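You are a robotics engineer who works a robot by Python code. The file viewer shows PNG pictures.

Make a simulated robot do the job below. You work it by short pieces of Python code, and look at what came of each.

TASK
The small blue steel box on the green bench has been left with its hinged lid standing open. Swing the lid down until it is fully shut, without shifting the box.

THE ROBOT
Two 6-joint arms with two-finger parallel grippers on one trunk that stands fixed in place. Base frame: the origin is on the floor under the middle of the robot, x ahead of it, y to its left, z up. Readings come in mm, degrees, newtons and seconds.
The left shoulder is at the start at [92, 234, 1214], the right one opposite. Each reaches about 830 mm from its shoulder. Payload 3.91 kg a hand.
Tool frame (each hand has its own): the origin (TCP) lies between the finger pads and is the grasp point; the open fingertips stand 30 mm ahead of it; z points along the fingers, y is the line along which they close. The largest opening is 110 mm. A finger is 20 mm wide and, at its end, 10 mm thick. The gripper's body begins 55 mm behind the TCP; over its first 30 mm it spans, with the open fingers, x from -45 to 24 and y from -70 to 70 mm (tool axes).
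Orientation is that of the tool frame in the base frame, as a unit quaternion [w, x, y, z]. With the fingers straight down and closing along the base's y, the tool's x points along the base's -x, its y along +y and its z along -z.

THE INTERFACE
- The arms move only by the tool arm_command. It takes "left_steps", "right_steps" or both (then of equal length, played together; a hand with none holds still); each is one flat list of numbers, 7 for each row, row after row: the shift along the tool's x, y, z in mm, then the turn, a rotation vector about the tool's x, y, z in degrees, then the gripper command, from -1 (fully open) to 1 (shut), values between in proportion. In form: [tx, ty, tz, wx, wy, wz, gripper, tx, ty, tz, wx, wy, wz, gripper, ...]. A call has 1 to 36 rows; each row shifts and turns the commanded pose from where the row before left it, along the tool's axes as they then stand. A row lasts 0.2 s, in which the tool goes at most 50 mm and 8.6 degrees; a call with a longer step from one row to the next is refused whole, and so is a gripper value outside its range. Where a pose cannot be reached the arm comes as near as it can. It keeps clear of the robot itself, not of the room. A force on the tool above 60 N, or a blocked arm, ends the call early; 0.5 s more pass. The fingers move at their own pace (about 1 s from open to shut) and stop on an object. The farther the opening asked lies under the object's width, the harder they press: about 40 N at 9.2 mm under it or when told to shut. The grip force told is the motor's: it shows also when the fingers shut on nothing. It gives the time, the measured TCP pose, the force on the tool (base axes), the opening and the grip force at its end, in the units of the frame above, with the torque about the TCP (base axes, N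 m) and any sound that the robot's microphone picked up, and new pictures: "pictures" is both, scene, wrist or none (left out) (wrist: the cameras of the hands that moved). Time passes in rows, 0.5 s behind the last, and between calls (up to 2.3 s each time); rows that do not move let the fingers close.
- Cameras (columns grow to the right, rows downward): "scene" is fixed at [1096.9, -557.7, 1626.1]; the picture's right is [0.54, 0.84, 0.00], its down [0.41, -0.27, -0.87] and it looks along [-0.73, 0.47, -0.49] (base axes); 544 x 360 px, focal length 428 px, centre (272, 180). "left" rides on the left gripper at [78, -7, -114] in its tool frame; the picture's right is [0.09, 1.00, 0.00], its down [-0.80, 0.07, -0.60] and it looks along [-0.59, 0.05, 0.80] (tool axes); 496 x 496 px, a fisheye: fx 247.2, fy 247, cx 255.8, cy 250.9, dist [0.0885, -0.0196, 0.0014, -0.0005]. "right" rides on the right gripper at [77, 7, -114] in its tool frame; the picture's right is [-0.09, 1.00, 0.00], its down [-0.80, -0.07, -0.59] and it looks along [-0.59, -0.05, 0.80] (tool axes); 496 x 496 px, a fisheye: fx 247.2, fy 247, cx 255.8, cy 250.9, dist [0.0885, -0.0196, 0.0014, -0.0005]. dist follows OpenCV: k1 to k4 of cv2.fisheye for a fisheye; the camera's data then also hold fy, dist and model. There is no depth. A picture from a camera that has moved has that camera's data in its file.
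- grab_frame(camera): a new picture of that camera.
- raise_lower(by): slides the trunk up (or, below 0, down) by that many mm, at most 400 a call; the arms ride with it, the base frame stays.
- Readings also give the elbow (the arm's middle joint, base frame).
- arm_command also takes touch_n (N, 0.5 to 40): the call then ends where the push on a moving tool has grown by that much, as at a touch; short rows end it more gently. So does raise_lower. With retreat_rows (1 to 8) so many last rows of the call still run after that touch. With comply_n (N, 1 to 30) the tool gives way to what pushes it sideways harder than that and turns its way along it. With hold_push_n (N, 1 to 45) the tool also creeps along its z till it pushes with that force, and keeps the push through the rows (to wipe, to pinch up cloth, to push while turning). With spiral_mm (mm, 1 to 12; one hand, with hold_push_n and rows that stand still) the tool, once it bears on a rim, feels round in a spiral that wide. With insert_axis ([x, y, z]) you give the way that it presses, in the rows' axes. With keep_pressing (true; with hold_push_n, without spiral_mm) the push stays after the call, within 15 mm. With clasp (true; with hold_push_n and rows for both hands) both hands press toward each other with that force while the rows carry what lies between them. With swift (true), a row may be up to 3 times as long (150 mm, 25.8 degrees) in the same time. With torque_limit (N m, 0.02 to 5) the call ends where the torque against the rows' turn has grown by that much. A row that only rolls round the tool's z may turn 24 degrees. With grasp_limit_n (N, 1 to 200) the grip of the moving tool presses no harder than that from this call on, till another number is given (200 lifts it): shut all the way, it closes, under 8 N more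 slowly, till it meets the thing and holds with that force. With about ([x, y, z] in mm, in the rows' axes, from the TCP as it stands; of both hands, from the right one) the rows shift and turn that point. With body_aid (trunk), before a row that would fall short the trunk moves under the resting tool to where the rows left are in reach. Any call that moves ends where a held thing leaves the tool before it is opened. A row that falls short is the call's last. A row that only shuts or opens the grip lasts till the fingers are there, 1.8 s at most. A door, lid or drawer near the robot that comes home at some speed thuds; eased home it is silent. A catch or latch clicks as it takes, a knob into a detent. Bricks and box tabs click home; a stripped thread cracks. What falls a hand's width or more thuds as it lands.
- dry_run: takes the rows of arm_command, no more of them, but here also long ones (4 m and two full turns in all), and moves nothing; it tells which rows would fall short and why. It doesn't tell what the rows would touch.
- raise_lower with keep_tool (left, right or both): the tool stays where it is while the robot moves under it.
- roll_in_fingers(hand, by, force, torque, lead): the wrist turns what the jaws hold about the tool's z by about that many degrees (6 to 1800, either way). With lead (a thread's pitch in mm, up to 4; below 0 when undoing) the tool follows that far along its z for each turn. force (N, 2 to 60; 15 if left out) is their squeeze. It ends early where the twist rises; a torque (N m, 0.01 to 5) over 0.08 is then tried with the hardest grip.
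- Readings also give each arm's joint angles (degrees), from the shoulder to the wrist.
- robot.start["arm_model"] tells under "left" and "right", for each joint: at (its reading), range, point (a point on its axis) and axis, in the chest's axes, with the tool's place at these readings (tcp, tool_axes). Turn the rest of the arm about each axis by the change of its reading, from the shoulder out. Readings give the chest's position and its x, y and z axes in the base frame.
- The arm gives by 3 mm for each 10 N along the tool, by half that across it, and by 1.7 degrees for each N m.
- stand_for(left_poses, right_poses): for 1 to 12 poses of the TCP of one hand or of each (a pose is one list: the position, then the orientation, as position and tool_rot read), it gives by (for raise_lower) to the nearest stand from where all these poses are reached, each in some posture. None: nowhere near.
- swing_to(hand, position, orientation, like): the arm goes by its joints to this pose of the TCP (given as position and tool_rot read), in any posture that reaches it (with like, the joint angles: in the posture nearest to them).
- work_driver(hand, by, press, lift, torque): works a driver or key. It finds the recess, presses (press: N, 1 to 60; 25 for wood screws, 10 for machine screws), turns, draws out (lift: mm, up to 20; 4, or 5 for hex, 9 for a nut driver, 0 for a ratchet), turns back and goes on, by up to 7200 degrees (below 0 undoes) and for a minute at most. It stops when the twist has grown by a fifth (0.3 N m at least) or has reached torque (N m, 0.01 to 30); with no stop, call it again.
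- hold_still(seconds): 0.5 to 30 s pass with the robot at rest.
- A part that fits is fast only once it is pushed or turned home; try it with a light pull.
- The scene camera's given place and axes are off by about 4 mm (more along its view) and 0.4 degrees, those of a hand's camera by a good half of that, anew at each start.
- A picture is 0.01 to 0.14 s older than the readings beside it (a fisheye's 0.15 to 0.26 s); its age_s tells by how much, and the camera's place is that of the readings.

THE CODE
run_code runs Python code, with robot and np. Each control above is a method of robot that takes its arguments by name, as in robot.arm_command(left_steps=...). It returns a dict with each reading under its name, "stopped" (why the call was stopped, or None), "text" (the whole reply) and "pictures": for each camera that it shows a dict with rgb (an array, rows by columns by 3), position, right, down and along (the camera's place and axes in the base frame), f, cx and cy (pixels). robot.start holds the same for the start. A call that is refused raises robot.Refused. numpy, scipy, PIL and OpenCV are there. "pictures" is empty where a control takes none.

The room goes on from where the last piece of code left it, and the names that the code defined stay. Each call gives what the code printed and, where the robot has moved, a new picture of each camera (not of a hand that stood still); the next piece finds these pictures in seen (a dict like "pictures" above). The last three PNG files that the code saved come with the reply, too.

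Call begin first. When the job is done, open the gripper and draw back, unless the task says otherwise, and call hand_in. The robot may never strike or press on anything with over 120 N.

Request:
begin()

```text
The code runs in /workdir/runs/start0.
t: 0.0
left_position: [204.3, 302.5, 1233.8]
left_tool_rot: [-0.001, 0.0, 1.0, 0.0]
left_wrist_force: [-0.1, 0.1, 0.1]
left_moment: [0.0, 0.03, 0.02]
left_grip_width: 110.0
left_finger_force: 0.1
left_joint angles: [45.7, 127.4, 0.0, 143.1, -31.7, 91.2, -130.1]
left_elbow: [8.0, 516.4, 1403.8]
right_position: [396.5, -561.4, 1117.6]
right_tool_rot: [-0.001, 0.001, 1.0, 0.001]
right_wrist_force: [-0.1, -0.4, 0.5]
right_moment: [0.01, 0.0, 0.01]
right_grip_width: 110.1
right_finger_force: 0.1
right_joint angles: [7.8, 99.7, 0.0, 95.5, -79.6, 96.6, -172.5]
right_elbow: [107.8, -576.6, 1271.6]
trunk travel left (down, up): [-704.0, 236.0]
chest position: [2.0, -0.6, 1209.3]
chest axes: [[1.0, 0.0, -0.0018], [0.0, 1.0, 0.0008], [0.0018, -0.0008, 1.0]]
at 0 s; pictures: scene, right, left
```

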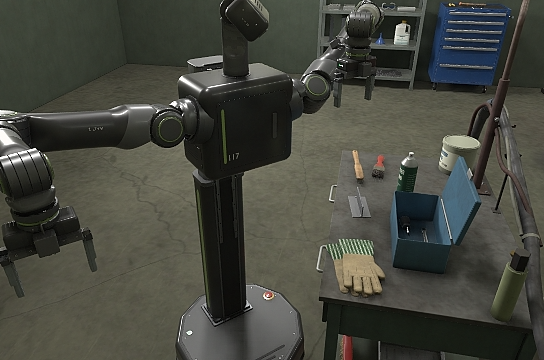

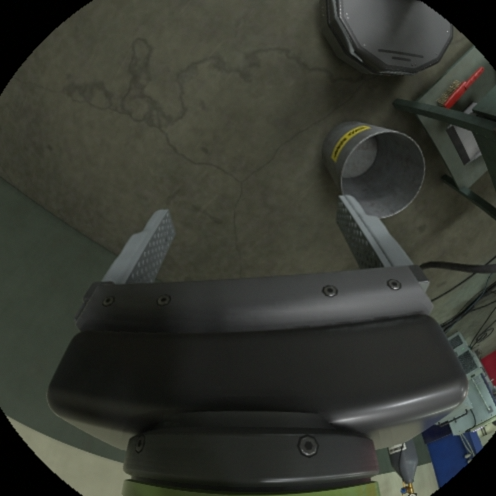

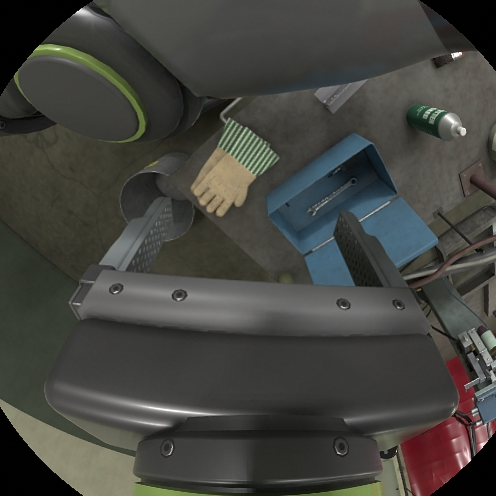

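```python
from PIL import Image
import cv2
S=robot.start
print(S.keys())
for k,p in S['pictures'].items():
    print(k,{a:b for a,b in p.items() if a!='rgb'})
print(S['arm_model'])
im=Image.fromarray(S['pictures']['scene']['rgb']); im.crop((300,110,544,360)).resize((976,1000),Image.LANCZOS).save('a.png')
im=Image.fromarray(S['pictures']['left']['rgb']); im.crop((200,60,496,330)).resize((1184,1080),Image.LANCZOS).save('b.png')
```

```text
dict_keys(['stopped', 'text', 't', 'left_position', 'left_tool_rot', 'left_wrist_force', 'left_moment', 'left_grip_width', 'left_finger_force', 'left_joint angles', 'left_elbow', 'right_position', 'right_tool_rot', 'right_wrist_force', 'right_moment', 'right_grip_width', 'right_finger_force', 'right_joint angles', 'right_elbow', 'trunk travel left (down, up)', 'chest position', 'chest axes', 'pictures', 'arm_model'])
scene {'position': array([1096.9, -557.7, 1626.1]), 'right': array([0.5419, 0.8404, 0.    ]), 'down': array([ 0.414 , -0.267 , -0.8703]), 'along': array([-0.7314,  0.4716, -0.4926]), 'f': 427.5, 'cx': 272.0, 'cy': 180.0, 'age_s': 0.049}
right {'position': array([ 317.5, -554.8, 1229.6]), 'right': array([ 8.91e-02,  9.96e-01, -8.00e-04]), 'down': array([ 0.8029, -0.0713,  0.5919]), 'along': array([ 0.5895, -0.0534, -0.806 ]), 'f': 247.2, 'cx': 255.8, 'cy': 250.9, 'fy': 247.0, 'dist': array([ 0.0885, -0.0196,  0.0014, -0.0005]), 'model': 'fisheye', 'age_s': 0.191}
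left {'position': array([ 127.5,  295.7, 1348.1]), 'right': array([-0.0895,  0.996 ,  0.0022]), 'down': array([0.8018, 0.0707, 0.5934]), 'along': array([ 0.591 ,  0.0549, -0.8049]), 'f': 247.2, 'cx': 255.8, 'cy': 250.9, 'fy': 247.0, 'dist': array([ 0.0885, -0.0196,  0.0014, -0.0005]), 'model': 'fisheye', 'age_s': 0.176}
{'left': {'at': [45.72, 127.41, 0.0, 143.14, -31.73, 91.23, -130.07], 'range': [[-66.0, 170.0], [-23.0, 147.0], [0.0, 0.0], [2.0, 144.0], [-164.0, 164.0], [-115.0, 115.0], [-172.0, 172.0]], 'point': [[77.8, 165.9, 0.2], [90.2, 234.6, 5.2], [60.6, 321.2, 56.9], [5.5, 519.5, 191.2], [73.0, 455.6, 210.4], [199.9, 304.7, 215.1], [200.0, 304.6, 160.1]], 'axis': [[0.0005, -0.9691, -0.2467], [0.6969, -0.1766, 0.6951], [0.0, 0.0, 0.0], [0.6596, 0.5384, -0.5245], [-0.6434, 0.7652, -0.0237], [0.7654, 0.6436, 0.0016], [-0.0026, 0.0007, 1.0]], 'slides': [False, False, False, False, False, False, False], 'tcp': [200.4, 304.5, 25.1], 'tool_axes': [[-1.0, 0.0001, -0.0026], [0.0001, 1.0, -0.0007], [0.0026, -0.0007, -1.0]]}, 'right': {'at': [7.81, 99.68, 0.0, 95.48, -79.57, 96.65, -172.51], 'range': [[-66.0, 170.0], [-23.0, 147.0], [0.0, 0.0], [2.0, 144.0], [-164.0, 164.0], [-115.0, 115.0], [-172.0, 172.0]], 'point': [[77.8, -164.1, 0.4], [80.1, -234.0, 0.7], [81.3, -337.5, 18.5], [103.7, -578.3, 62.7], [197.2, -586.0, 77.2], [391.4, -560.8, 100.2], [391.5, -560.9, 45.2]], 'axis': [[-0.0005, -0.9687, 0.2481], [-0.9905, -0.0337, -0.1335], [0.0, 0.0, 0.0], [-0.1373, 0.1666, 0.9764], [0.9849, 0.1277, 0.1167], [-0.1284, 0.9917, -0.0018], [0.0011, -0.0017, -1.0]], 'slides': [False, False, False, False, False, False, False], 'tcp': [391.6, -561.1, -89.8], 'tool_axes': [[-1.0, 0.0019, -0.0011], [0.0019, 1.0, -0.0017], [0.0011, -0.0017, -1.0]]}}
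at 0 s; pictures: a.png, b.png
```

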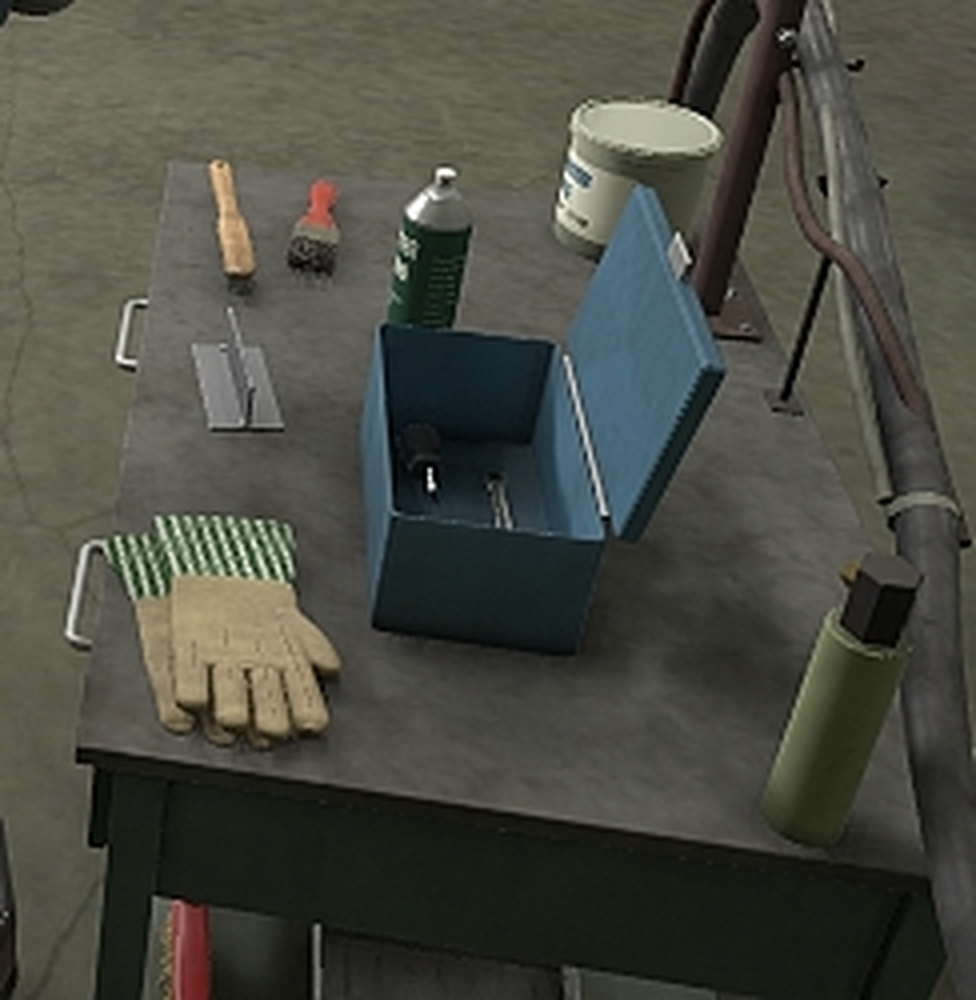

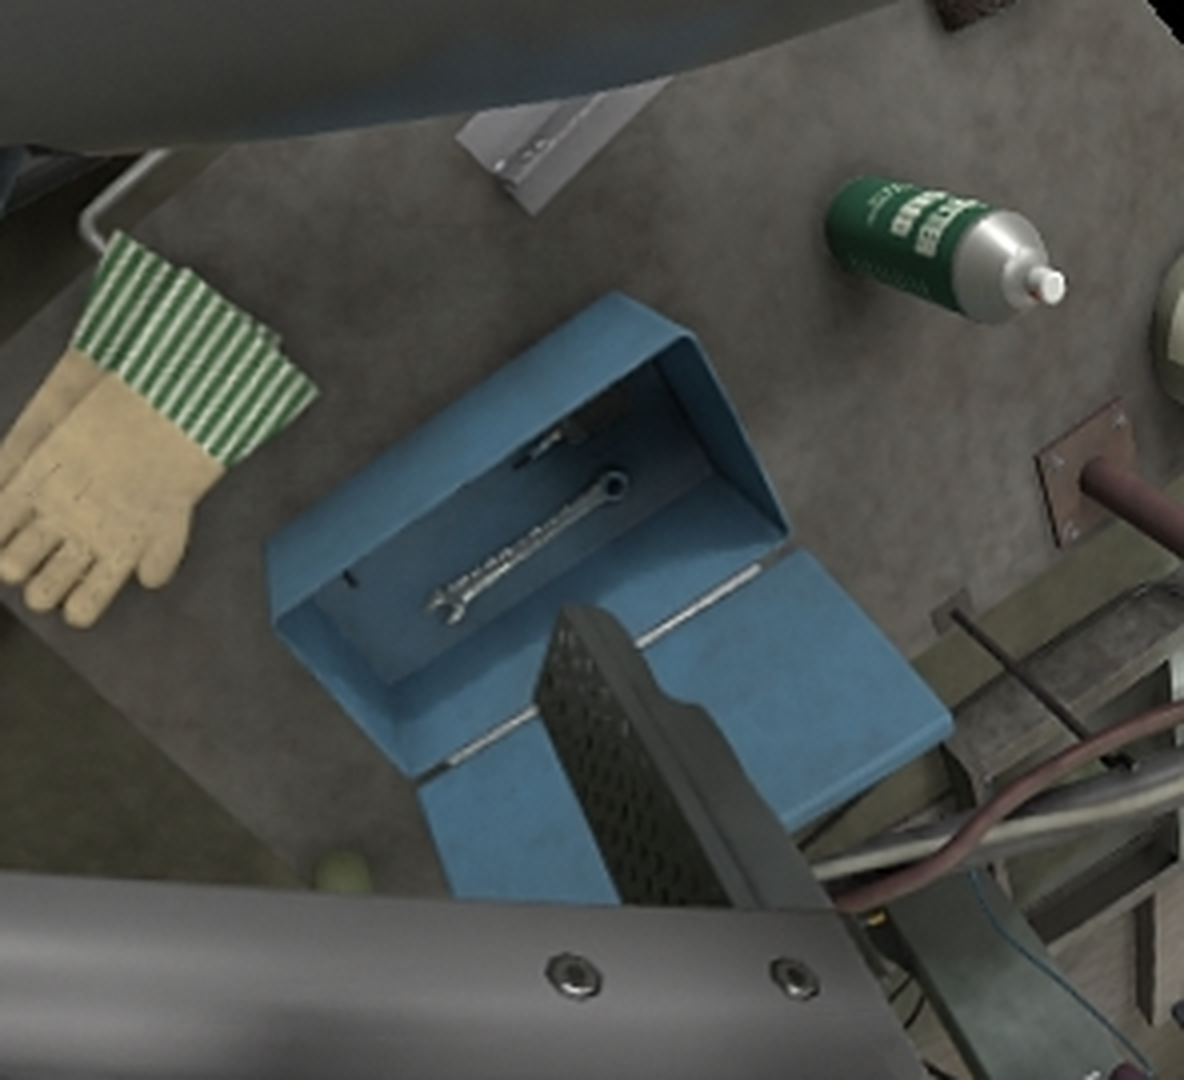

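```python
def ray(p,u,v):
    if p.get('model')=='fisheye':
        K=np.array([[p['f'],0,p['cx']],[0,p['fy'],p['cy']],[0,0,1]])
        x,y=(u-p['cx'])/p['f'],(v-p['cy'])/p['fy']
        td=np.hypot(x,y); th=td; k=p['dist']
        for i in range(20):
            f=th*(1+k[0]*th**2+k[1]*th**4+k[2]*th**6+k[3]*th**8)-td
            df=1+3*k[0]*th**2+5*k[1]*th**4+7*k[2]*th**6+9*k[3]*th**8
            th-=f/df
        d=np.array([np.sin(th)*x/td,np.sin(th)*y/td,np.cos(th)])
    else:
        d=np.array([(u-p['cx'])/p['f'],(v-p['cy'])/p['f'],1])
    d=d[0]*np.array(p['right'])+d[1]*np.array(p['down'])+d[2]*np.array(p['along'])
    return np.array(p['position']),d/np.linalg.norm(d)
def proj(p,X):
    d=np.array(X)-p['position']; x,y,z=d@p['right'],d@p['down'],d@p['along']
    if p.get('model')=='fisheye':
        r=np.hypot(x,y); th=np.arctan2(r,z);k=p['dist']
        td=th*(1+k[0]*th**2+k[1]*th**4+k[2]*th**6+k[3]*th**8)
        return np.array([p['cx']+p['f']*td*x/r,p['cy']+p['fy']*td*y/r])
    return np.array([p['cx']+p['f']*x/z,p['cy']+p['f']*y/z])
def tri(rs):
    A=np.zeros((3,3));b=np.zeros(3)
    for o,d in rs:
        M=np.eye(3)-np.outer(d,d);A+=M;b+=M@o
    X=np.linalg.solve(A,b)
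    return X,[round(float(np.linalg.norm(np.cross(X-o,d))),1) for o,d in rs]
P0=S['pictures']
pts={'A':((382,325),(692,334)),'B':((392,514),(275,628)),'C':((603,541),(412,778)),'D':((558,343),(789,533)),'E':((641,186),(950,730)),'Bb':((373,627),(266,540)),'Ab':((361,430),(618,291)),'h1':((566,357),(760,567)),'h2':((606,515),(448,763)),'can':((446,172),(1050,287))}
for k,(s,l) in pts.items():
    X,e=tri([ray(P0['scene'],300+s[0]/4-.5,110+s[1]/4-.5),ray(P0['left'],200+l[0]/4-.5,60+l[1]/4-.5)])
    print(k,X.round(1),e)
```

```text
A [201.7 563.1 811. ] [0.9, 0.9]
B [411.1 351.5 814.2] [2.0, 2.0]
C [520.  460.7 812.5] [0.0, 0.0]
D [311.  670.5 810.8] [1.5, 1.5]
E [341.3 695.6 978.1] [1.8, 1.8]
Bb [407.1 352.7 695.5] [1.9, 1.9]
Ab [199.3 561.5 692.7] [1.3, 1.3]
h1 [334.  653.8 814.8] [0.4, 0.4]
h2 [503.4 482.8 816.7] [1.3, 1.3]
can [117.3 725.7 891.1] [0.3, 0.3]
at 0 s; pictures: none, as the robot has not moved
```

```python
from scipy.spatial.transform import Rotation as Rot
def q2R(q): return Rot.from_quat([q[1],q[2],q[3],q[0]]).as_matrix()
def R2q(R):
    q=Rot.from_matrix(R).as_quat(); return [float(q[3]),float(q[0]),float(q[1]),float(q[2])]
last=S
def pose(h='left'): return np.array(last[h+'_position'],float),q2R(last[h+'_tool_rot'])
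def rows_through(poses,g,p0,R0,step=40,ang=7):
    rows=[]
    for i,(p1,R1) in enumerate(poses):
        gi=g[i] if hasattr(g,'__len__') else g
        rv=Rot.from_matrix(R0.T@R1).as_rotvec()
        n=int(max(1,np.ceil(np.linalg.norm(p1-p0)/step),np.ceil(np.degrees(np.linalg.norm(rv))/ang)))
        R=R0.copy()
        for j in range(n):
            rows.append(list(R.T@(p1-p0)/n)+list(np.degrees(rv/n))+[gi])
            R=R@Rot.from_rotvec(rv/n).as_matrix()
        p0,R0=p1,R1
    return rows
def flat(r): return [float(x) for row in r for x in row]
def show(r,h='left'):
    print('stopped',r['stopped'],'| pos',r[h+'_position'],'rot',r[h+'_tool_rot'],'F',r[h+'_wrist_force'],'M',r[h+'_moment'],'w',r[h+'_grip_width'],r[h+'_finger_force'],'J',r[h+'_joint angles'],'elb',r[h+'_elbow'])
    for l in r['text'].split('\n'):
        if any(w in l.lower() for w in ('sound','heard','thud','click','short','microphone')): print('  >>',l)
def go(poses,g,h='left',step=40,ang=7,dry=False,**kw):
    global last
    p0,R0=pose(h)
    rows=rows_through(poses,g,p0,R0,step,ang)
    if dry:
        print(robot.dry_run(**{h+'_steps':flat(rows)})['text']);return
    assert len(rows)<=36,len(rows)
    last=robot.arm_command(**{h+'_steps':flat(rows)},**kw); show(last,h); return last
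n=np.array([0.709,0.705,0]);n/=np.linalg.norm(n); Z=np.array([0,0,1.]); u=np.cross(Z,n)
def frame(x,z):
    z=np.array(z,float)/np.linalg.norm(z); x=np.array(x,float)-z*(np.array(x)@z); x/=np.linalg.norm(x)
    return np.column_stack([x,np.cross(z,x),z])
Rd=frame(-n,-Z)
go([(np.array([320,470,1170.]),Rd)],-1,dry=True)
r=go([(np.array([320,470,1170.]),Rd)],-1,step=30,ang=5)
print(r['text'])
```

```text
left hand would fall short: row 1, 2, 3, 4, 5 (row 1: joint 3 at its end (1 is at the shoulder); short by 10.0 mm and 3.0 degrees; the last pose is in reach with the trunk moved by -150.0 mm; with body_aid the robot looks for a place from which the rows are in reach)
stopped None | pos [215.7, 317.7, 1229.3] rot [0.0, -0.031, 1.0, 0.006] F [0.5, 0.1, 0.4] M [0.01, 0.02, 0.01] w 110.0 0.1 J [55.4, 105.3, 0.0, 142.6, -35.1, 106.8, -108.4] elb [101.1, 564.9, 1320.3]
  >> left hand out of reach, approached as far as the arm can: row 1 (row 1: joint 3 at its end (1 is at the shoulder); short by 4.0 mm and 1.0 degrees)
t: 2.0
left_position: [215.7, 317.7, 1229.3]
left_tool_rot: [0.0, -0.031, 1.0, 0.006]
left_wrist_force: [0.5, 0.1, 0.4]
left_moment: [0.01, 0.02, 0.01]
left_grip_width: 110.0
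left_finger_force: 0.1
left_joint angles: [55.4, 105.3, 0.0, 142.6, -35.1, 106.8, -108.4]
left_elbow: [101.1, 564.9, 1320.3]
left hand out of reach, approached as far as the arm can: row 1 (row 1: joint 3 at its end (1 is at the shoulder); short by 4.0 mm and 1.0 degrees)
right_position: [396.8, -562.1, 1117.0]
right_tool_rot: [-0.002, 0.001, 1.0, 0.001]
right_wrist_force: [-0.5, 0.5, 0.1]
right_moment: [0.01, -0.03, 0.03]
right_grip_width: 110.1
right_finger_force: 0.1
right_joint angles: [8.2, 99.3, 0.0, 95.5, -79.8, 97.1, -172.4]
right_elbow: [109.1, -580.7, 1271.0]
left joints allow a turn about the tool's z of: [0.0, 0.0]
trunk travel left (down, up): [-704.0, 236.0]
chest position: [3.1, -1.0, 1208.8]
chest axes: [[1.0, 0.0001, -0.0024], [-0.0001, 1.0, 0.0005], [0.0024, -0.0005, 1.0]]
at 2 s; pictures: scene, left
```

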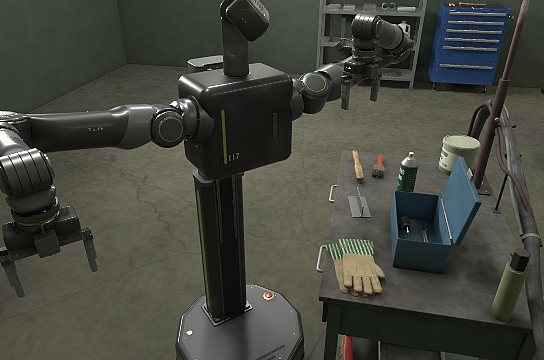

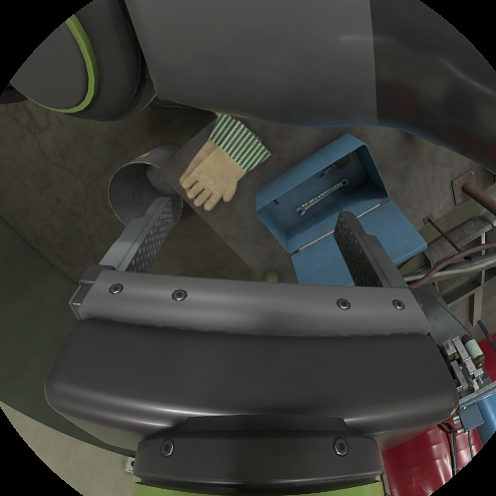

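```python
from scipy.optimize import least_squares
AM=S['arm_model']['left']
def fk(q,chest=None,full=False):
    if chest is None: chest=np.array(last['chest position'])
    Rc=np.array(last['chest axes']).T
    R=np.eye(3);t=np.zeros(3);ps=[]
    for i in range(7):
        p=np.array(AM['point'][i]);ps.append(chest+Rc@(R@p+t))
        if i==2: continue
        a=np.array(AM['axis'][i]);a=a/np.linalg.norm(a)
        Ri=Rot.from_rotvec(a*np.radians(q[i]-AM['at'][i])).as_matrix()
        t=R@(p-Ri@p)+t;R=R@Ri
    P=chest+Rc@(R@np.array(AM['tcp'])+t);RR=Rc@R@np.array(AM['tool_axes']).T
    return (P,RR,ps) if full else (P,RR)
print(fk(last['left_joint angles']),pose())
idx=[0,1,3,4,5,6];rng=np.array(AM['range'])
def ik(p,R,q0,chest=None):
    def f(x):
        q=np.zeros(7);q[idx]=x;P,RR=fk(q,chest)
        return np.r_[P-p,200*Rot.from_matrix(RR@R.T).as_rotvec()]
    x0=np.clip(np.array(q0)[idx],rng[idx,0]+.01,rng[idx,1]-.01)
    s=least_squares(f,x0,bounds=(rng[idx,0],rng[idx,1]));q=np.zeros(7);q[idx]=s.x
    return q,np.linalg.norm(s.fun)
for p in ([320,470,1170],[350,500,1150],[380,520,1120]):
    q,e=ik(np.array(p),Rd,last['left_joint angles']);print(p,q.round(),round(e,1))
    go([(np.array(p,float),Rd)],-1,dry=True)
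```

```text
(array([ 214.37449282,  319.35225912, 1228.97154631]), array([[-0.99812551, -0.06123188,  0.00297833],
       [-0.06119393,  0.99806906,  0.01067825],
       [-0.00362627,  0.0104754 , -0.99994518]])) (array([ 215.7,  317.7, 1229.3]), array([[-9.98079914e-01, -6.19382476e-02, -3.71629485e-04],
       [-6.19382476e-02,  9.98007986e-01,  1.19880479e-02],
       [-3.71629485e-04,  1.19880479e-02, -9.99928072e-01]]))
[320, 470, 1170] [  17.  107.    0.  115.  -67.  104. -107.] 33.9
left hand would fall short: row 1, 2, 3, 4, 5 (row 1: joint 3 at its end (1 is at the shoulder); short by 32.0 mm and 7.0 degrees; the last pose is in reach with the trunk moved by -150.0 mm; with body_aid the robot looks for a place from which the rows are in reach)
[350, 500, 1150] [  10.  107.    0.  108.  -70.   98. -116.] 22.5
left hand would fall short: row 1, 2, 3, 4 (row 1: joint 3 at its end (1 is at the shoulder); short by 39.0 mm and 7.0 degrees; the last pose is in reach with the trunk moved by -150.0 mm; with body_aid the robot looks for a place from which the rows are in reach)
[380, 520, 1120] [   2.  107.    0.  104.  -73.   89. -121.] 5.2
left hand would fall short: row 1, 2, 3, 4, 5 (row 1: joint 3 at its end (1 is at the shoulder); short by 35.0 mm and 5.0 degrees; the last pose is in reach with the trunk moved by -100.0 mm; with body_aid the robot looks for a place from which the rows are in reach)
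at 2 s; pictures: scene
```

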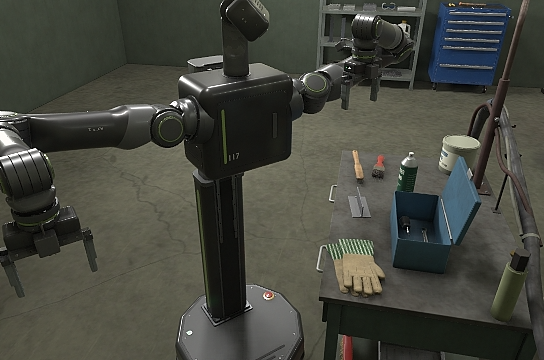

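```python
ch0=np.array(last['chest position'])
def ikall(p,R,chest,N=14):
    rs=np.random.RandomState(0);out=[]
    for i in range(N):
        q0=rs.uniform(rng[:,0],rng[:,1]);q,e=ik(p,R,q0,chest)
        if e<1 and not any(np.abs(q-o).max()<3 for o in out): out.append(q)
    return out
H=np.array([419,568,815.])
for dz in (0,120,220):
    print('dz',dz)
    for name,p,R in [('view',np.array([320,470,1130.]),Rd),('top',H+36*n+160*Z,frame(u,-(0.225*n+0.974*Z))),('shut',H-170*n+8*Z,frame(u,n)),('shut45',H-170*n+8*Z,frame(u,n-Z))]:
        print(' ',name,[list(q.round().astype(int)) for q in ikall(p,R,ch0+dz*Z,8)])
```

```text
dz 0
  view []
  top []
  shut [[np.int64(-34), np.int64(10), np.int64(0), np.int64(109), np.int64(-96), np.int64(-42), np.int64(23)]]
  shut45 [[np.int64(-31), np.int64(32), np.int64(0), np.int64(130), np.int64(-10), np.int64(-72), np.int64(-28)]]
dz 120
  view []
  top [[np.int64(22), np.int64(55), np.int64(0), np.int64(60), np.int64(57), np.int64(-105), np.int64(-63)]]
  shut [[np.int64(-25), np.int64(8), np.int64(0), np.int64(79), np.int64(-118), np.int64(-49), np.int64(51)]]
  shut45 [[np.int64(-29), np.int64(19), np.int64(0), np.int64(108), np.int64(160), np.int64(50), np.int64(151)], [np.int64(-29), np.int64(19), np.int64(0), np.int64(108), np.int64(-21), np.int64(-50), np.int64(-29)]]
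dz 220
  view [[np.int64(-16), np.int64(80), np.int64(0), np.int64(120), np.int64(-106), np.int64(81), np.int64(-109)], [np.int64(-16), np.int64(80), np.int64(0), np.int64(121), np.int64(74), np.int64(-81), np.int64(71)]]
  top [[np.int64(25), np.int64(47), np.int64(0), np.int64(42), np.int64(48), np.int64(-92), np.int64(-73)]]
  shut [[np.int64(-10), np.int64(7), np.int64(0), np.int64(39), np.int64(-131), np.int64(-64), np.int64(73)], [np.int64(-10), np.int64(7), np.int64(0), np.int64(39), np.int64(49), np.int64(64), np.int64(-107)]]
  shut45 [[np.int64(-23), np.int64(14), np.int64(0), np.int64(84), np.int64(146), np.int64(34), np.int64(162)], [np.int64(-23), np.int64(14), np.int64(0), np.int64(84), np.int64(-34), np.int64(-34), np.int64(-18)]]
at 2 s; pictures: none, as the robot has not moved
```

```python
last=robot.raise_lower(by=220);show(last)
pv=np.array([330,480,1110.])
print([q.round().astype(int).tolist() for q in ikall(pv,Rd,None,8)])
go([(pv,Rd)],-1,dry=True)
```

```text
stopped None | pos [217.4, 319.1, 1448.2] rot [0.0, -0.031, 1.0, 0.005] F [-0.2, -0.9, 0.4] M [0.01, -0.01, 0.02] w 110.0 0.0 J [55.5, 105.2, 0.0, 142.6, -35.0, 106.8, -108.2] elb [102.8, 565.8, 1540.5]
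[[-13, 74, 0, 116, -110, 85, -113], [-13, 74, 0, 116, 70, -85, 67]]
left hand would fall short: row 1, 2, 3, 4, 5, 6, 7, 8, 9, 10 (row 1: joint 3 at its end (1 is at the shoulder); short by 36.0 mm and 4.0 degrees; another posture of the arm reaches the last pose; with body_aid the robot looks for a place from which the rows are in reach)
at 5 s; pictures: scene, right, left
```

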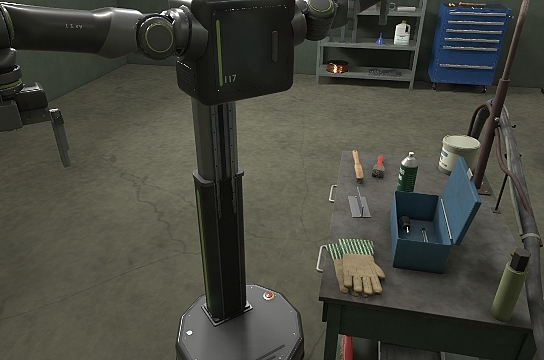

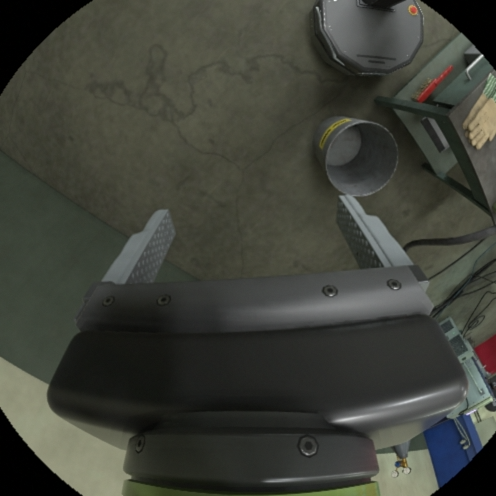

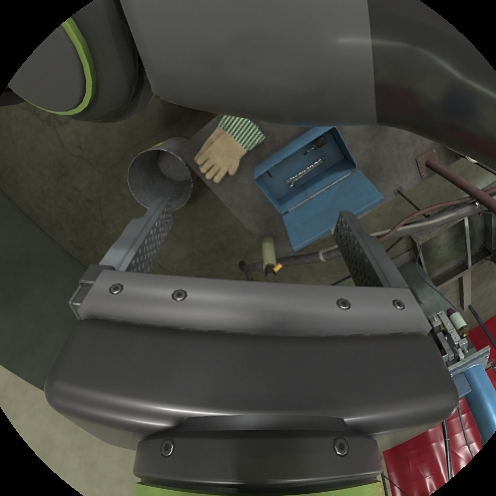

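```python
qa=np.array(last['left_joint angles']);qb=np.array([-13,74,0,116,-110,85,-113.])
for s in np.linspace(0,1,7):
    P,R,ps=fk(qa+(qb-qa)*s,full=True);print(P.round(),R[:,2].round(2),'elb',ps[3].round(),'wr',ps[5].round())
last=robot.swing_to(hand='left',position=pv.tolist(),orientation=R2q(Rd),like=qb.tolist());show(last)
```

```text
[ 214.  319. 1447.] [ 0.    0.01 -1.  ] elb [ 102.  568. 1540.] wr [ 214.  318. 1637.]
[ 269.  324. 1425.] [ 0.02 -0.08 -1.  ] elb [ 126.  573. 1513.] wr [ 265.  339. 1614.]
[ 319.  338. 1387.] [ 0.04 -0.14 -0.99] elb [ 139.  578. 1478.] wr [ 310.  364. 1575.]
[ 356.  362. 1333.] [ 0.07 -0.16 -0.98] elb [ 138.  582. 1439.] wr [ 344.  393. 1520.]
[ 375.  395. 1266.] [ 0.08 -0.15 -0.99] elb [ 124.  582. 1398.] wr [ 361.  423. 1453.]
[ 369.  437. 1189.] [ 0.06 -0.09 -0.99] elb [  96.  579. 1361.] wr [ 358.  454. 1378.]
[ 333.  483. 1111.] [ 0.01  0.01 -1.  ] elb [  57.  571. 1331.] wr [ 332.  482. 1301.]
stopped None | pos [329.8, 480.6, 1110.2] rot [0.0, -0.382, 0.924, -0.002] F [-0.1, 0.2, -0.4] M [0.0, 0.01, 0.03] w 110.0 0.0 J [-14.1, 74.3, 0.0, 116.3, -109.5, 84.2, -113.2] elb [52.7, 572.7, 1338.8]
at 8 s; pictures: scene, left
```

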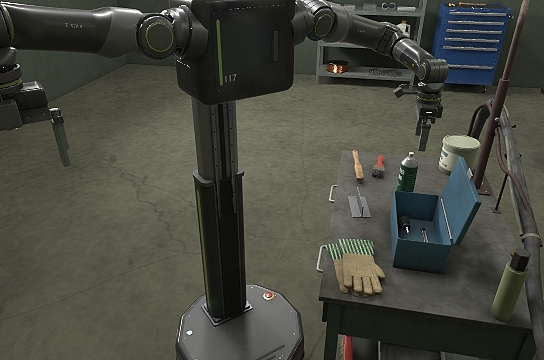

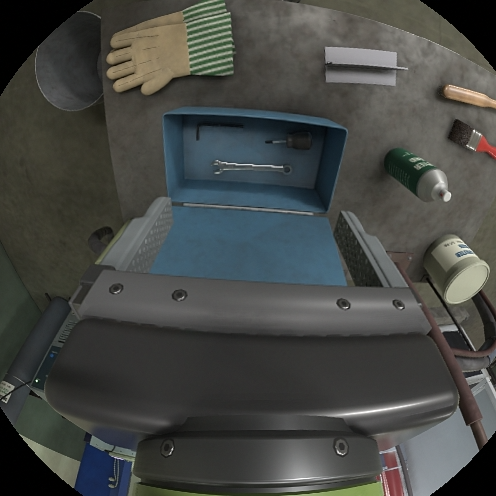

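```python
V=[seen['left']]
R1=frame(-n,0.55*n-0.83*Z);p1=np.array([385,535,1060.])
go([(p1,R1)],-1,dry=True)
go([(p1,R1)],-1,step=25,ang=5)
f=robot.grab_frame(camera='left');print(f.keys())
f=f['pictures']['left'];V.append(f)
Image.fromarray(f['rgb']).crop((100,30,420,290)).resize((1280,1040),Image.LANCZOS).save('a.png')
```

```text
every row is in reach
stopped None | pos [385.3, 534.7, 1059.1] rot [0.266, -0.365, 0.885, 0.112] F [-0.4, -0.5, 0.1] M [-0.02, 0.01, -0.02] w 110.0 0.1 J [-15.3, 55.4, 0.0, 113.5, -157.1, 73.2, -114.9] elb [26.3, 521.7, 1236.1]
dict_keys(['stopped', 'text', 'taken', 'pictures'])
at 10 s; pictures: scene, left, a.png
```

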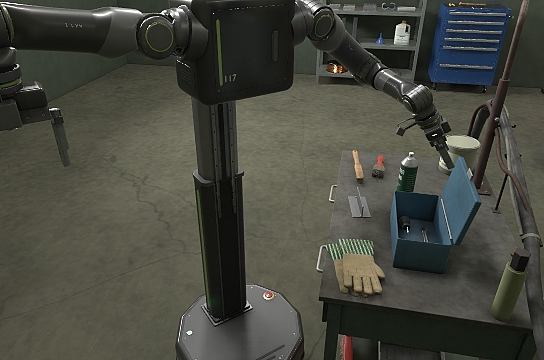

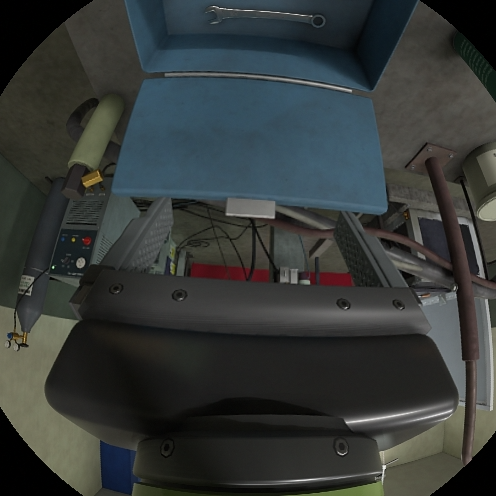

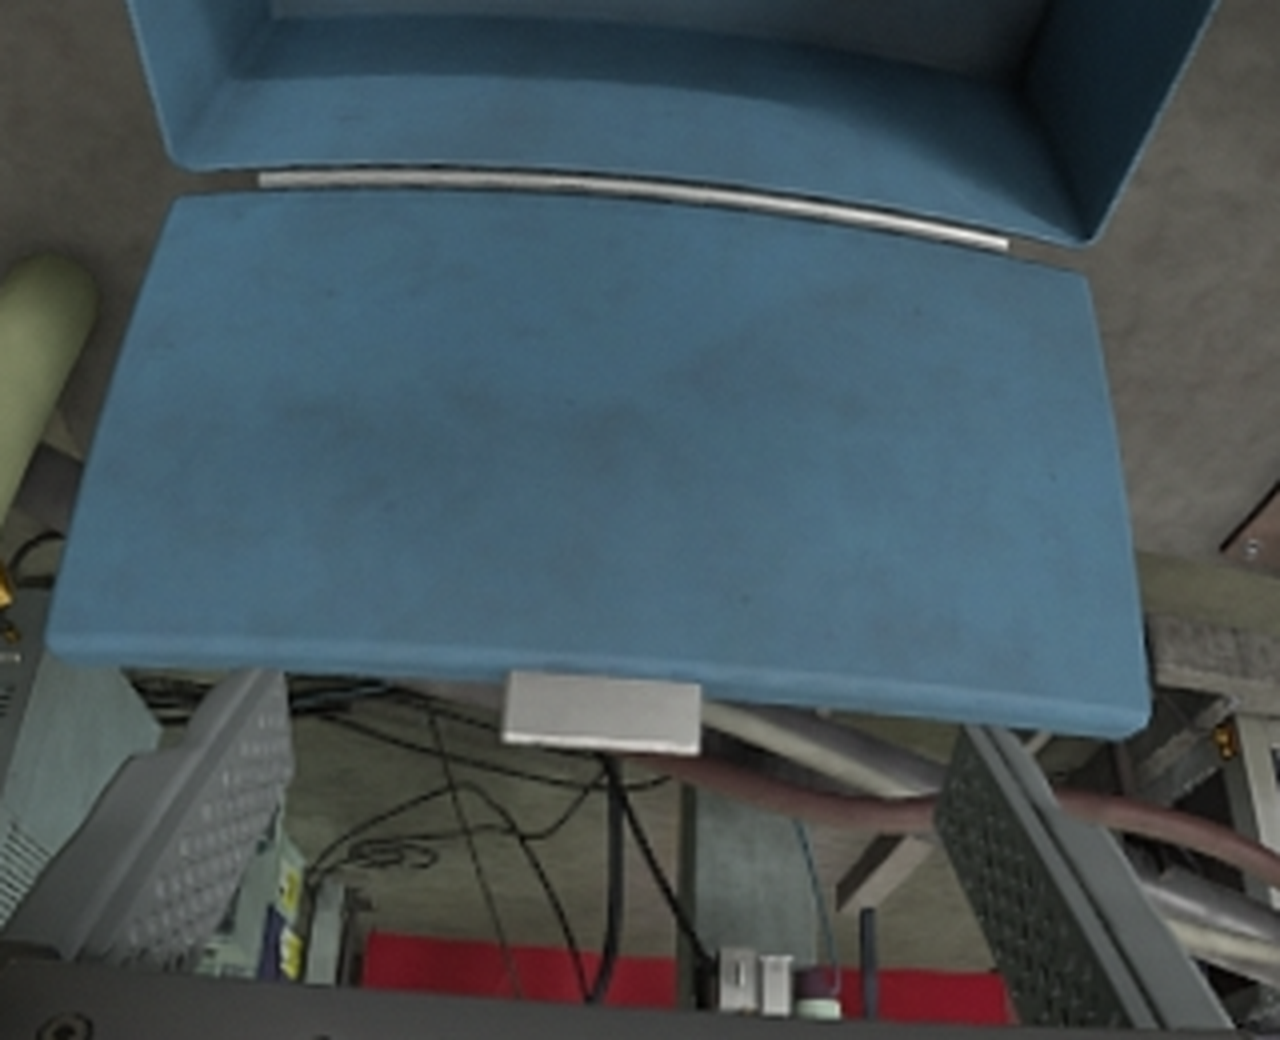

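```python
sc=seen['scene']
Image.fromarray(P0['scene']['rgb']).crop((430,145,500,215)).resize((1050,1050),Image.BICUBIC).save('a.png')
def d(th): t=np.radians(th);return -n*np.cos(t)+Z*np.sin(t)
def path(sx,dz,off=lambda th:0,psi=0,ths=np.linspace(103,0,12)):
    ch=ch0+dz*Z
    def PR(th):
        R=frame(sx*u,-d(th+off(th)))@Rot.from_rotvec([0,np.radians(psi),0]).as_matrix()
        return H+168*d(th)-28*R[:,2],R
    res=[]
    for q in ikall(*PR(ths[0]),ch,8):
        qs=[q];ok=True
        for th in ths[1:]:
            q,e=ik(*PR(th),q,ch);qs.append(q)
            if e>1: ok=False;break
        res.append((ok,np.array(qs)))
    return res
for sx in (1,-1):
  for dz in (100,160,220):
    for ok,qs in path(sx,dz):
        print(sx,dz,ok,len(qs),qs[0].round().astype(int),qs[len(qs)//2].round().astype(int),qs[-1].round().astype(int),'maxstep',np.abs(np.diff(qs,axis=0)).max().round())
```

```text
1 100 True 12 [  25   59    0   62   60 -110  -61] [-26  46   0 131   2 -78 -20] [ -29    5    0   84 -120  -48   50] maxstep 33.0
1 160 True 12 [  24   54    0   56   54 -104  -66] [-26  35   0 122  -5 -68 -27] [ -22    5    0   65 -127  -56   61] maxstep 32.0
1 220 True 12 [ 25  49   0  46  49 -96 -71] [-25  28   0 111 -11 -58 -29] [ -10    5    0   36 -132  -68   75] maxstep 36.0
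-1 100 False 7 [  25   59    0   62 -120  110  -61] [ -10   73    0  112 -122   81  -25] [ -26   57    0  131 -164   77  -15] maxstep 20.0
-1 100 False 10 [  25   59    0   62   60 -110  119] [-22  61   0 129  23 -80 166] [-36  10   0 114 -60 -40 172] maxstep 22.0
-1 160 False 6 [  24   54    0   56 -126  104  -66] [  -9   61    0  107 -133   81  -32] [ -22   49    0  121 -164   75  -24] maxstep 22.0
-1 160 False 10 [  24   54    0   56   54 -104  114] [-22  47   0 121  14 -76 156] [-32   9   0 105 -60 -38 172] maxstep 23.0
-1 220 False 6 [  25   49    0   46 -131   96  -71] [  -8   51    0   99 -141   78  -38] [ -21   42    0  111 -164   67  -31] maxstep 25.0
-1 220 False 9 [ 25  49   0  46  49 -96 109] [-15  46   0 108  24 -74 147] [-29  12   0  99 -53 -37 172] maxstep 25.0
at 10 s; pictures: a.png
```

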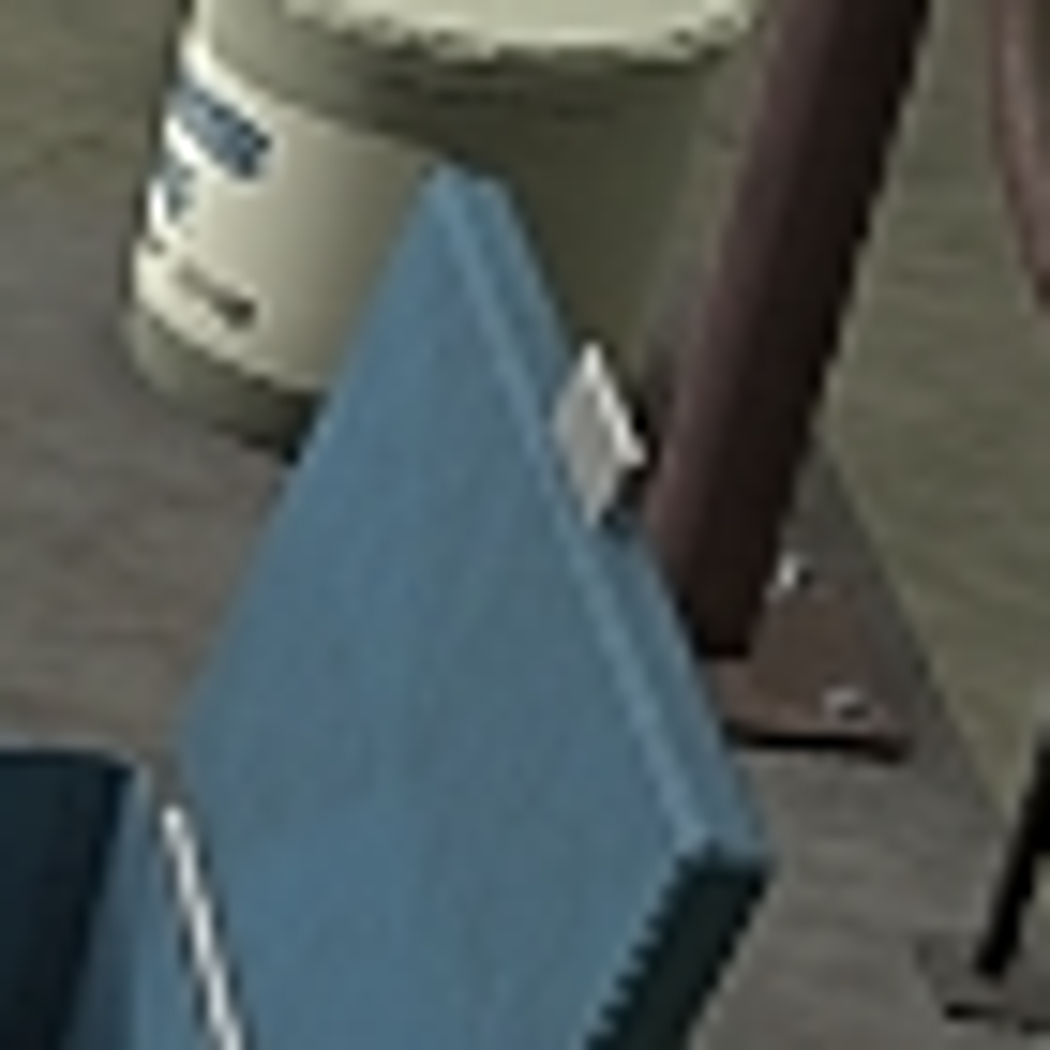

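```python
for dz in (160,220):
  print(dz)
  for ok,qs in path(1,dz):
    for q in qs:
        P,R,ps=fk(q,ch0+dz*Z,True);print(q.round().astype(int),P.round(),'elb',ps[3].round(),'wr',ps[5].round())
print('pre')
for th,rr in ((103,260),(95,270),(85,290),(75,300)):
    R=frame(u,-d(th));p=H+rr*d(th)
    print(th,p.round(),[q.round().astype(int).tolist() for q in ikall(p,R,None,8)])
```

```text
160
[  24   54    0   56   54 -104  -66] [ 450.  599. 1006.] elb [ 215.  510. 1195.] wr [ 481.  629. 1191.]
[ 11  58   0  78  59 -97 -53] [ 428.  577. 1011.] elb [ 151.  530. 1192.] wr [ 436.  585. 1200.]
[  0  61   0  94  57 -88 -42] [ 405.  554. 1010.] elb [ 101.  541. 1199.] wr [ 392.  541. 1199.]
[ -9  61   0 107  47 -81 -32] [ 383.  532. 1004.] elb [  61.  542. 1200.] wr [ 348.  497. 1188.]
[-16  57   0 116  32 -78 -25] [361. 511. 993.] elb [  24.  527. 1182.] wr [ 306.  455. 1166.]
[-22  47   0 121  14 -76 -24] [342. 491. 978.] elb [ -15.  489. 1145.] wr [ 267.  416. 1136.]
[-26  35   0 122  -5 -68 -27] [324. 473. 958.] elb [ -55.  428. 1108.] wr [ 232.  382. 1096.]
[-31  23   0 118 -24 -56 -26] [309. 458. 934.] elb [ -87.  361. 1086.] wr [ 202.  352. 1050.]
[-33  14   0 111 -47 -42 -14] [296. 446. 907.] elb [-102.  307. 1075.] wr [177. 328. 997.]
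[-32   8   0  99 -79 -35  13] [287. 437. 878.] elb [ -99.  275. 1068.] wr [160. 310. 939.]
[ -29    6    0   84 -110  -41   42] [282. 432. 847.] elb [ -78.  262. 1055.] wr [149. 300. 878.]
[ -22    5    0   65 -127  -56   61] [280. 430. 815.] elb [ -37.  262. 1039.] wr [145. 296. 815.]
220
[ 25  49   0  46  49 -96 -71] [ 450.  599. 1006.] elb [ 229.  490. 1236.] wr [ 481.  629. 1191.]
[ 11  52   0  70  53 -91 -58] [ 428.  577. 1011.] elb [ 157.  507. 1221.] wr [ 436.  585. 1200.]
[  0  53   0  87  49 -84 -47] [ 405.  554. 1010.] elb [ 103.  514. 1218.] wr [ 392.  541. 1199.]
[ -8  51   0  99  39 -78 -38] [ 383.  532. 1004.] elb [  58.  509. 1211.] wr [ 348.  497. 1188.]
[-15  46   0 108  24 -74 -33] [361. 511. 993.] elb [  18.  486. 1192.] wr [ 306.  455. 1166.]
[-21  38   0 112   7 -68 -31] [342. 491. 978.] elb [ -21.  445. 1166.] wr [ 267.  416. 1136.]
[-25  28   0 111 -11 -58 -29] [324. 473. 958.] elb [ -55.  390. 1144.] wr [ 232.  382. 1096.]
[-29  18   0 106 -31 -46 -22] [309. 458. 934.] elb [ -77.  336. 1130.] wr [ 202.  352. 1050.]
[-30  11   0  97 -59 -35  -1] [296. 446. 907.] elb [ -83.  295. 1122.] wr [177. 328. 997.]
[-28   7   0  84 -95 -35  31] [287. 437. 878.] elb [ -70.  272. 1113.] wr [160. 310. 939.]
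[ -22    6    0   65 -120  -47   57] [282. 432. 847.] elb [ -37.  265. 1099.] wr [149. 300. 878.]
[ -10    5    0   36 -132  -68   75] [280. 430. 815.] elb [  35.  267. 1083.] wr [145. 296. 815.]
pre
103 [ 460.  609. 1068.] [[28, 53, 0, 50, 52, -103, -69]]
95 [ 436.  585. 1084.] [[14, 58, 0, 74, -121, 99, 125], [14, 58, 0, 74, 59, -99, -55]]
85 [ 401.  550. 1104.] [[0, 66, 0, 98, -118, 90, 142], [0, 66, 0, 98, 62, -90, -38]]
75 [ 364.  513. 1105.] [[-13, 70, 0, 116, -127, 81, 157], [-13, 70, 0, 116, 53, -81, -23]]
at 10 s; pictures: none, as the robot has not moved
```

```python
go([(pv,Rd)],-1,step=25,ang=5)
qa=np.array(last['left_joint angles']);qb=np.array([-13,70,0,116,53,-81,-23.])
for s in np.linspace(0,1,11):
    P,R,ps=fk(qa+(qb-qa)*s,full=True);print(P.round(),R[:,2].round(2),'elb',ps[3].round(),'wr',ps[5].round())
```

```text
stopped None | pos [329.6, 479.5, 1110.6] rot [0.001, -0.382, 0.924, 0.001] F [0.1, 0.0, 0.2] M [0.01, 0.0, 0.0] w 110.0 0.1 J [-14.1, 74.4, 0.0, 116.8, -109.7, 84.3, -112.8] elb [53.4, 569.4, 1337.4]
[ 327.  481. 1111.] [ 0.  0. -1.] elb [  53.  573. 1336.] wr [ 326.  481. 1301.]
[ 359.  413. 1125.] [ 0.17 -0.36 -0.92] elb [  52.  572. 1333.] wr [ 326.  481. 1300.]
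[ 396.  365. 1164.] [ 0.36 -0.61 -0.71] elb [  52.  572. 1330.] wr [ 326.  480. 1298.]
[ 434.  347. 1214.] [ 0.57 -0.7  -0.43] elb [  52.  571. 1328.] wr [ 326.  480. 1297.]
[ 472.  363. 1258.] [ 0.76 -0.61 -0.2 ] elb [  52.  570. 1325.] wr [ 327.  480. 1295.]
[ 501.  404. 1279.] [ 0.92 -0.4  -0.08] elb [  52.  569. 1323.] wr [ 327.  479. 1294.]
[ 514.  457. 1272.] [ 0.99 -0.12 -0.11] elb [  52.  568. 1320.] wr [ 327.  479. 1293.]
[ 507.  503. 1237.] [ 0.95  0.13 -0.29] elb [  51.  567. 1318.] wr [ 327.  479. 1291.]
[ 478.  531. 1186.] [ 0.79  0.27 -0.54] elb [  51.  567. 1315.] wr [ 327.  478. 1290.]
[ 427.  533. 1137.] [ 0.53  0.29 -0.8 ] elb [  51.  566. 1313.] wr [ 327.  478. 1288.]
[ 363.  513. 1104.] [ 0.18  0.18 -0.97] elb [  51.  565. 1310.] wr [ 327.  478. 1287.]
at 12 s; pictures: scene, left
```

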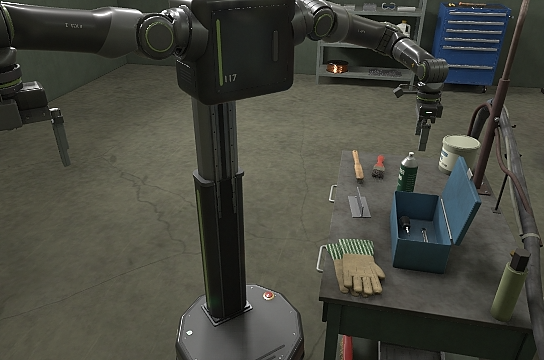

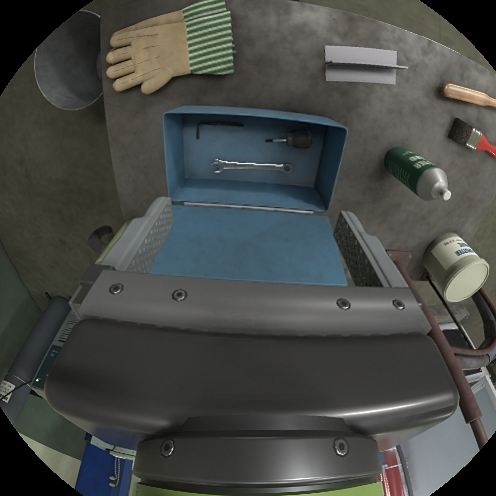

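```python
for s in (0.33,0.67,1):
    q=qa+(qb-qa)*s;P,R=fk(q)
    if s==1: P,R=H+300*d(75),frame(u,-d(75))
    try:
        last=robot.swing_to(hand='left',position=P.tolist(),orientation=R2q(R),like=q.tolist());show(last)
    except robot.Refused as e: print('refused',e);break
```

```text
stopped None | pos [445.8, 348.7, 1228.3] rot [0.122, 0.674, -0.475, 0.553] F [-0.3, -1.1, -0.9] M [-0.01, -0.01, 0.0] w 110.0 0.0 J [-14.5, 73.8, 0.0, 116.6, -53.9, 29.2, -85.1] elb [51.1, 571.4, 1334.1]
stopped None | pos [513.2, 490.5, 1249.9] rot [0.269, 0.683, 0.383, 0.561] F [-0.2, -1.0, -0.9] M [-0.03, -0.02, 0.04] w 110.0 0.0 J [-14.1, 72.3, 0.0, 116.3, -1.9, -26.1, -50.7] elb [49.8, 569.6, 1322.4]
stopped None | pos [363.1, 514.5, 1104.6] rot [0.049, 0.379, 0.916, 0.119] F [0.3, -0.1, 1.8] M [-0.01, -0.02, 0.02] w 110.0 0.1 J [-13.6, 71.1, 0.0, 115.9, 53.9, -79.9, -22.2] elb [52.0, 566.1, 1318.1]
at 18 s; pictures: scene, left
```

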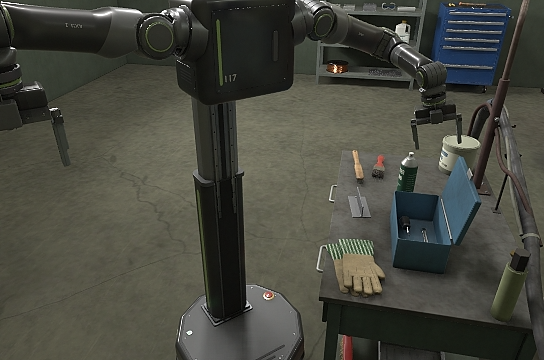

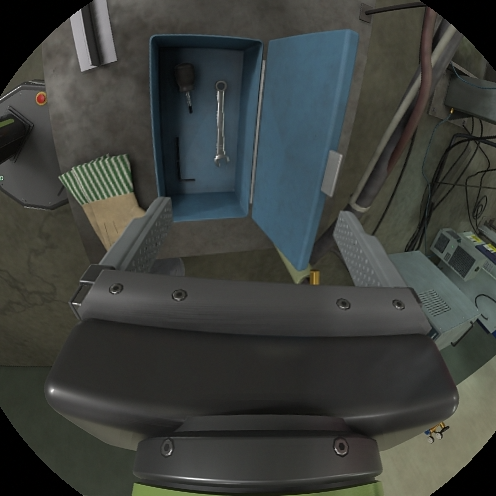

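```python
V.append(seen['left'])
print('pole',tri([ray(P0['scene'],300+712/4,110+318/4),ray(P0['left'],200+1093/4,60+475/4)]))
tg=[(H+rr*d(th),frame(u,-d(th))) for th,rr in ((85,290),(95,275),(103,262))]
go(tg,-1,dry=True,step=20,ang=3)
go(tg,-1,step=20,ang=3)
f=robot.grab_frame(camera='left')['pictures']['left'];V.append(f)
Image.fromarray(V[2]['rgb']).crop((130,10,390,290)).resize((1040,1120),Image.LANCZOS).save('a.png')
Image.fromarray(V[3]['rgb']).crop((100,0,360,280)).resize((1040,1120),Image.LANCZOS).save('b.png')
```

```text
pole (array([ 246.93815853, 1048.47885652,  682.7662342 ]), [1.0, 1.0])
every row is in reach
stopped None | pos [461.8, 609.5, 1070.3] rot [-0.042, 0.383, 0.917, -0.104] F [-0.8, 0.0, -0.4] M [0.0, -0.02, 0.0] w 110.0 0.1 J [27.0, 54.0, 0.0, 51.4, 52.6, -103.4, -68.6] elb [226.0, 509.4, 1264.0]
at 21 s; pictures: scene, left, a.png, b.png
```

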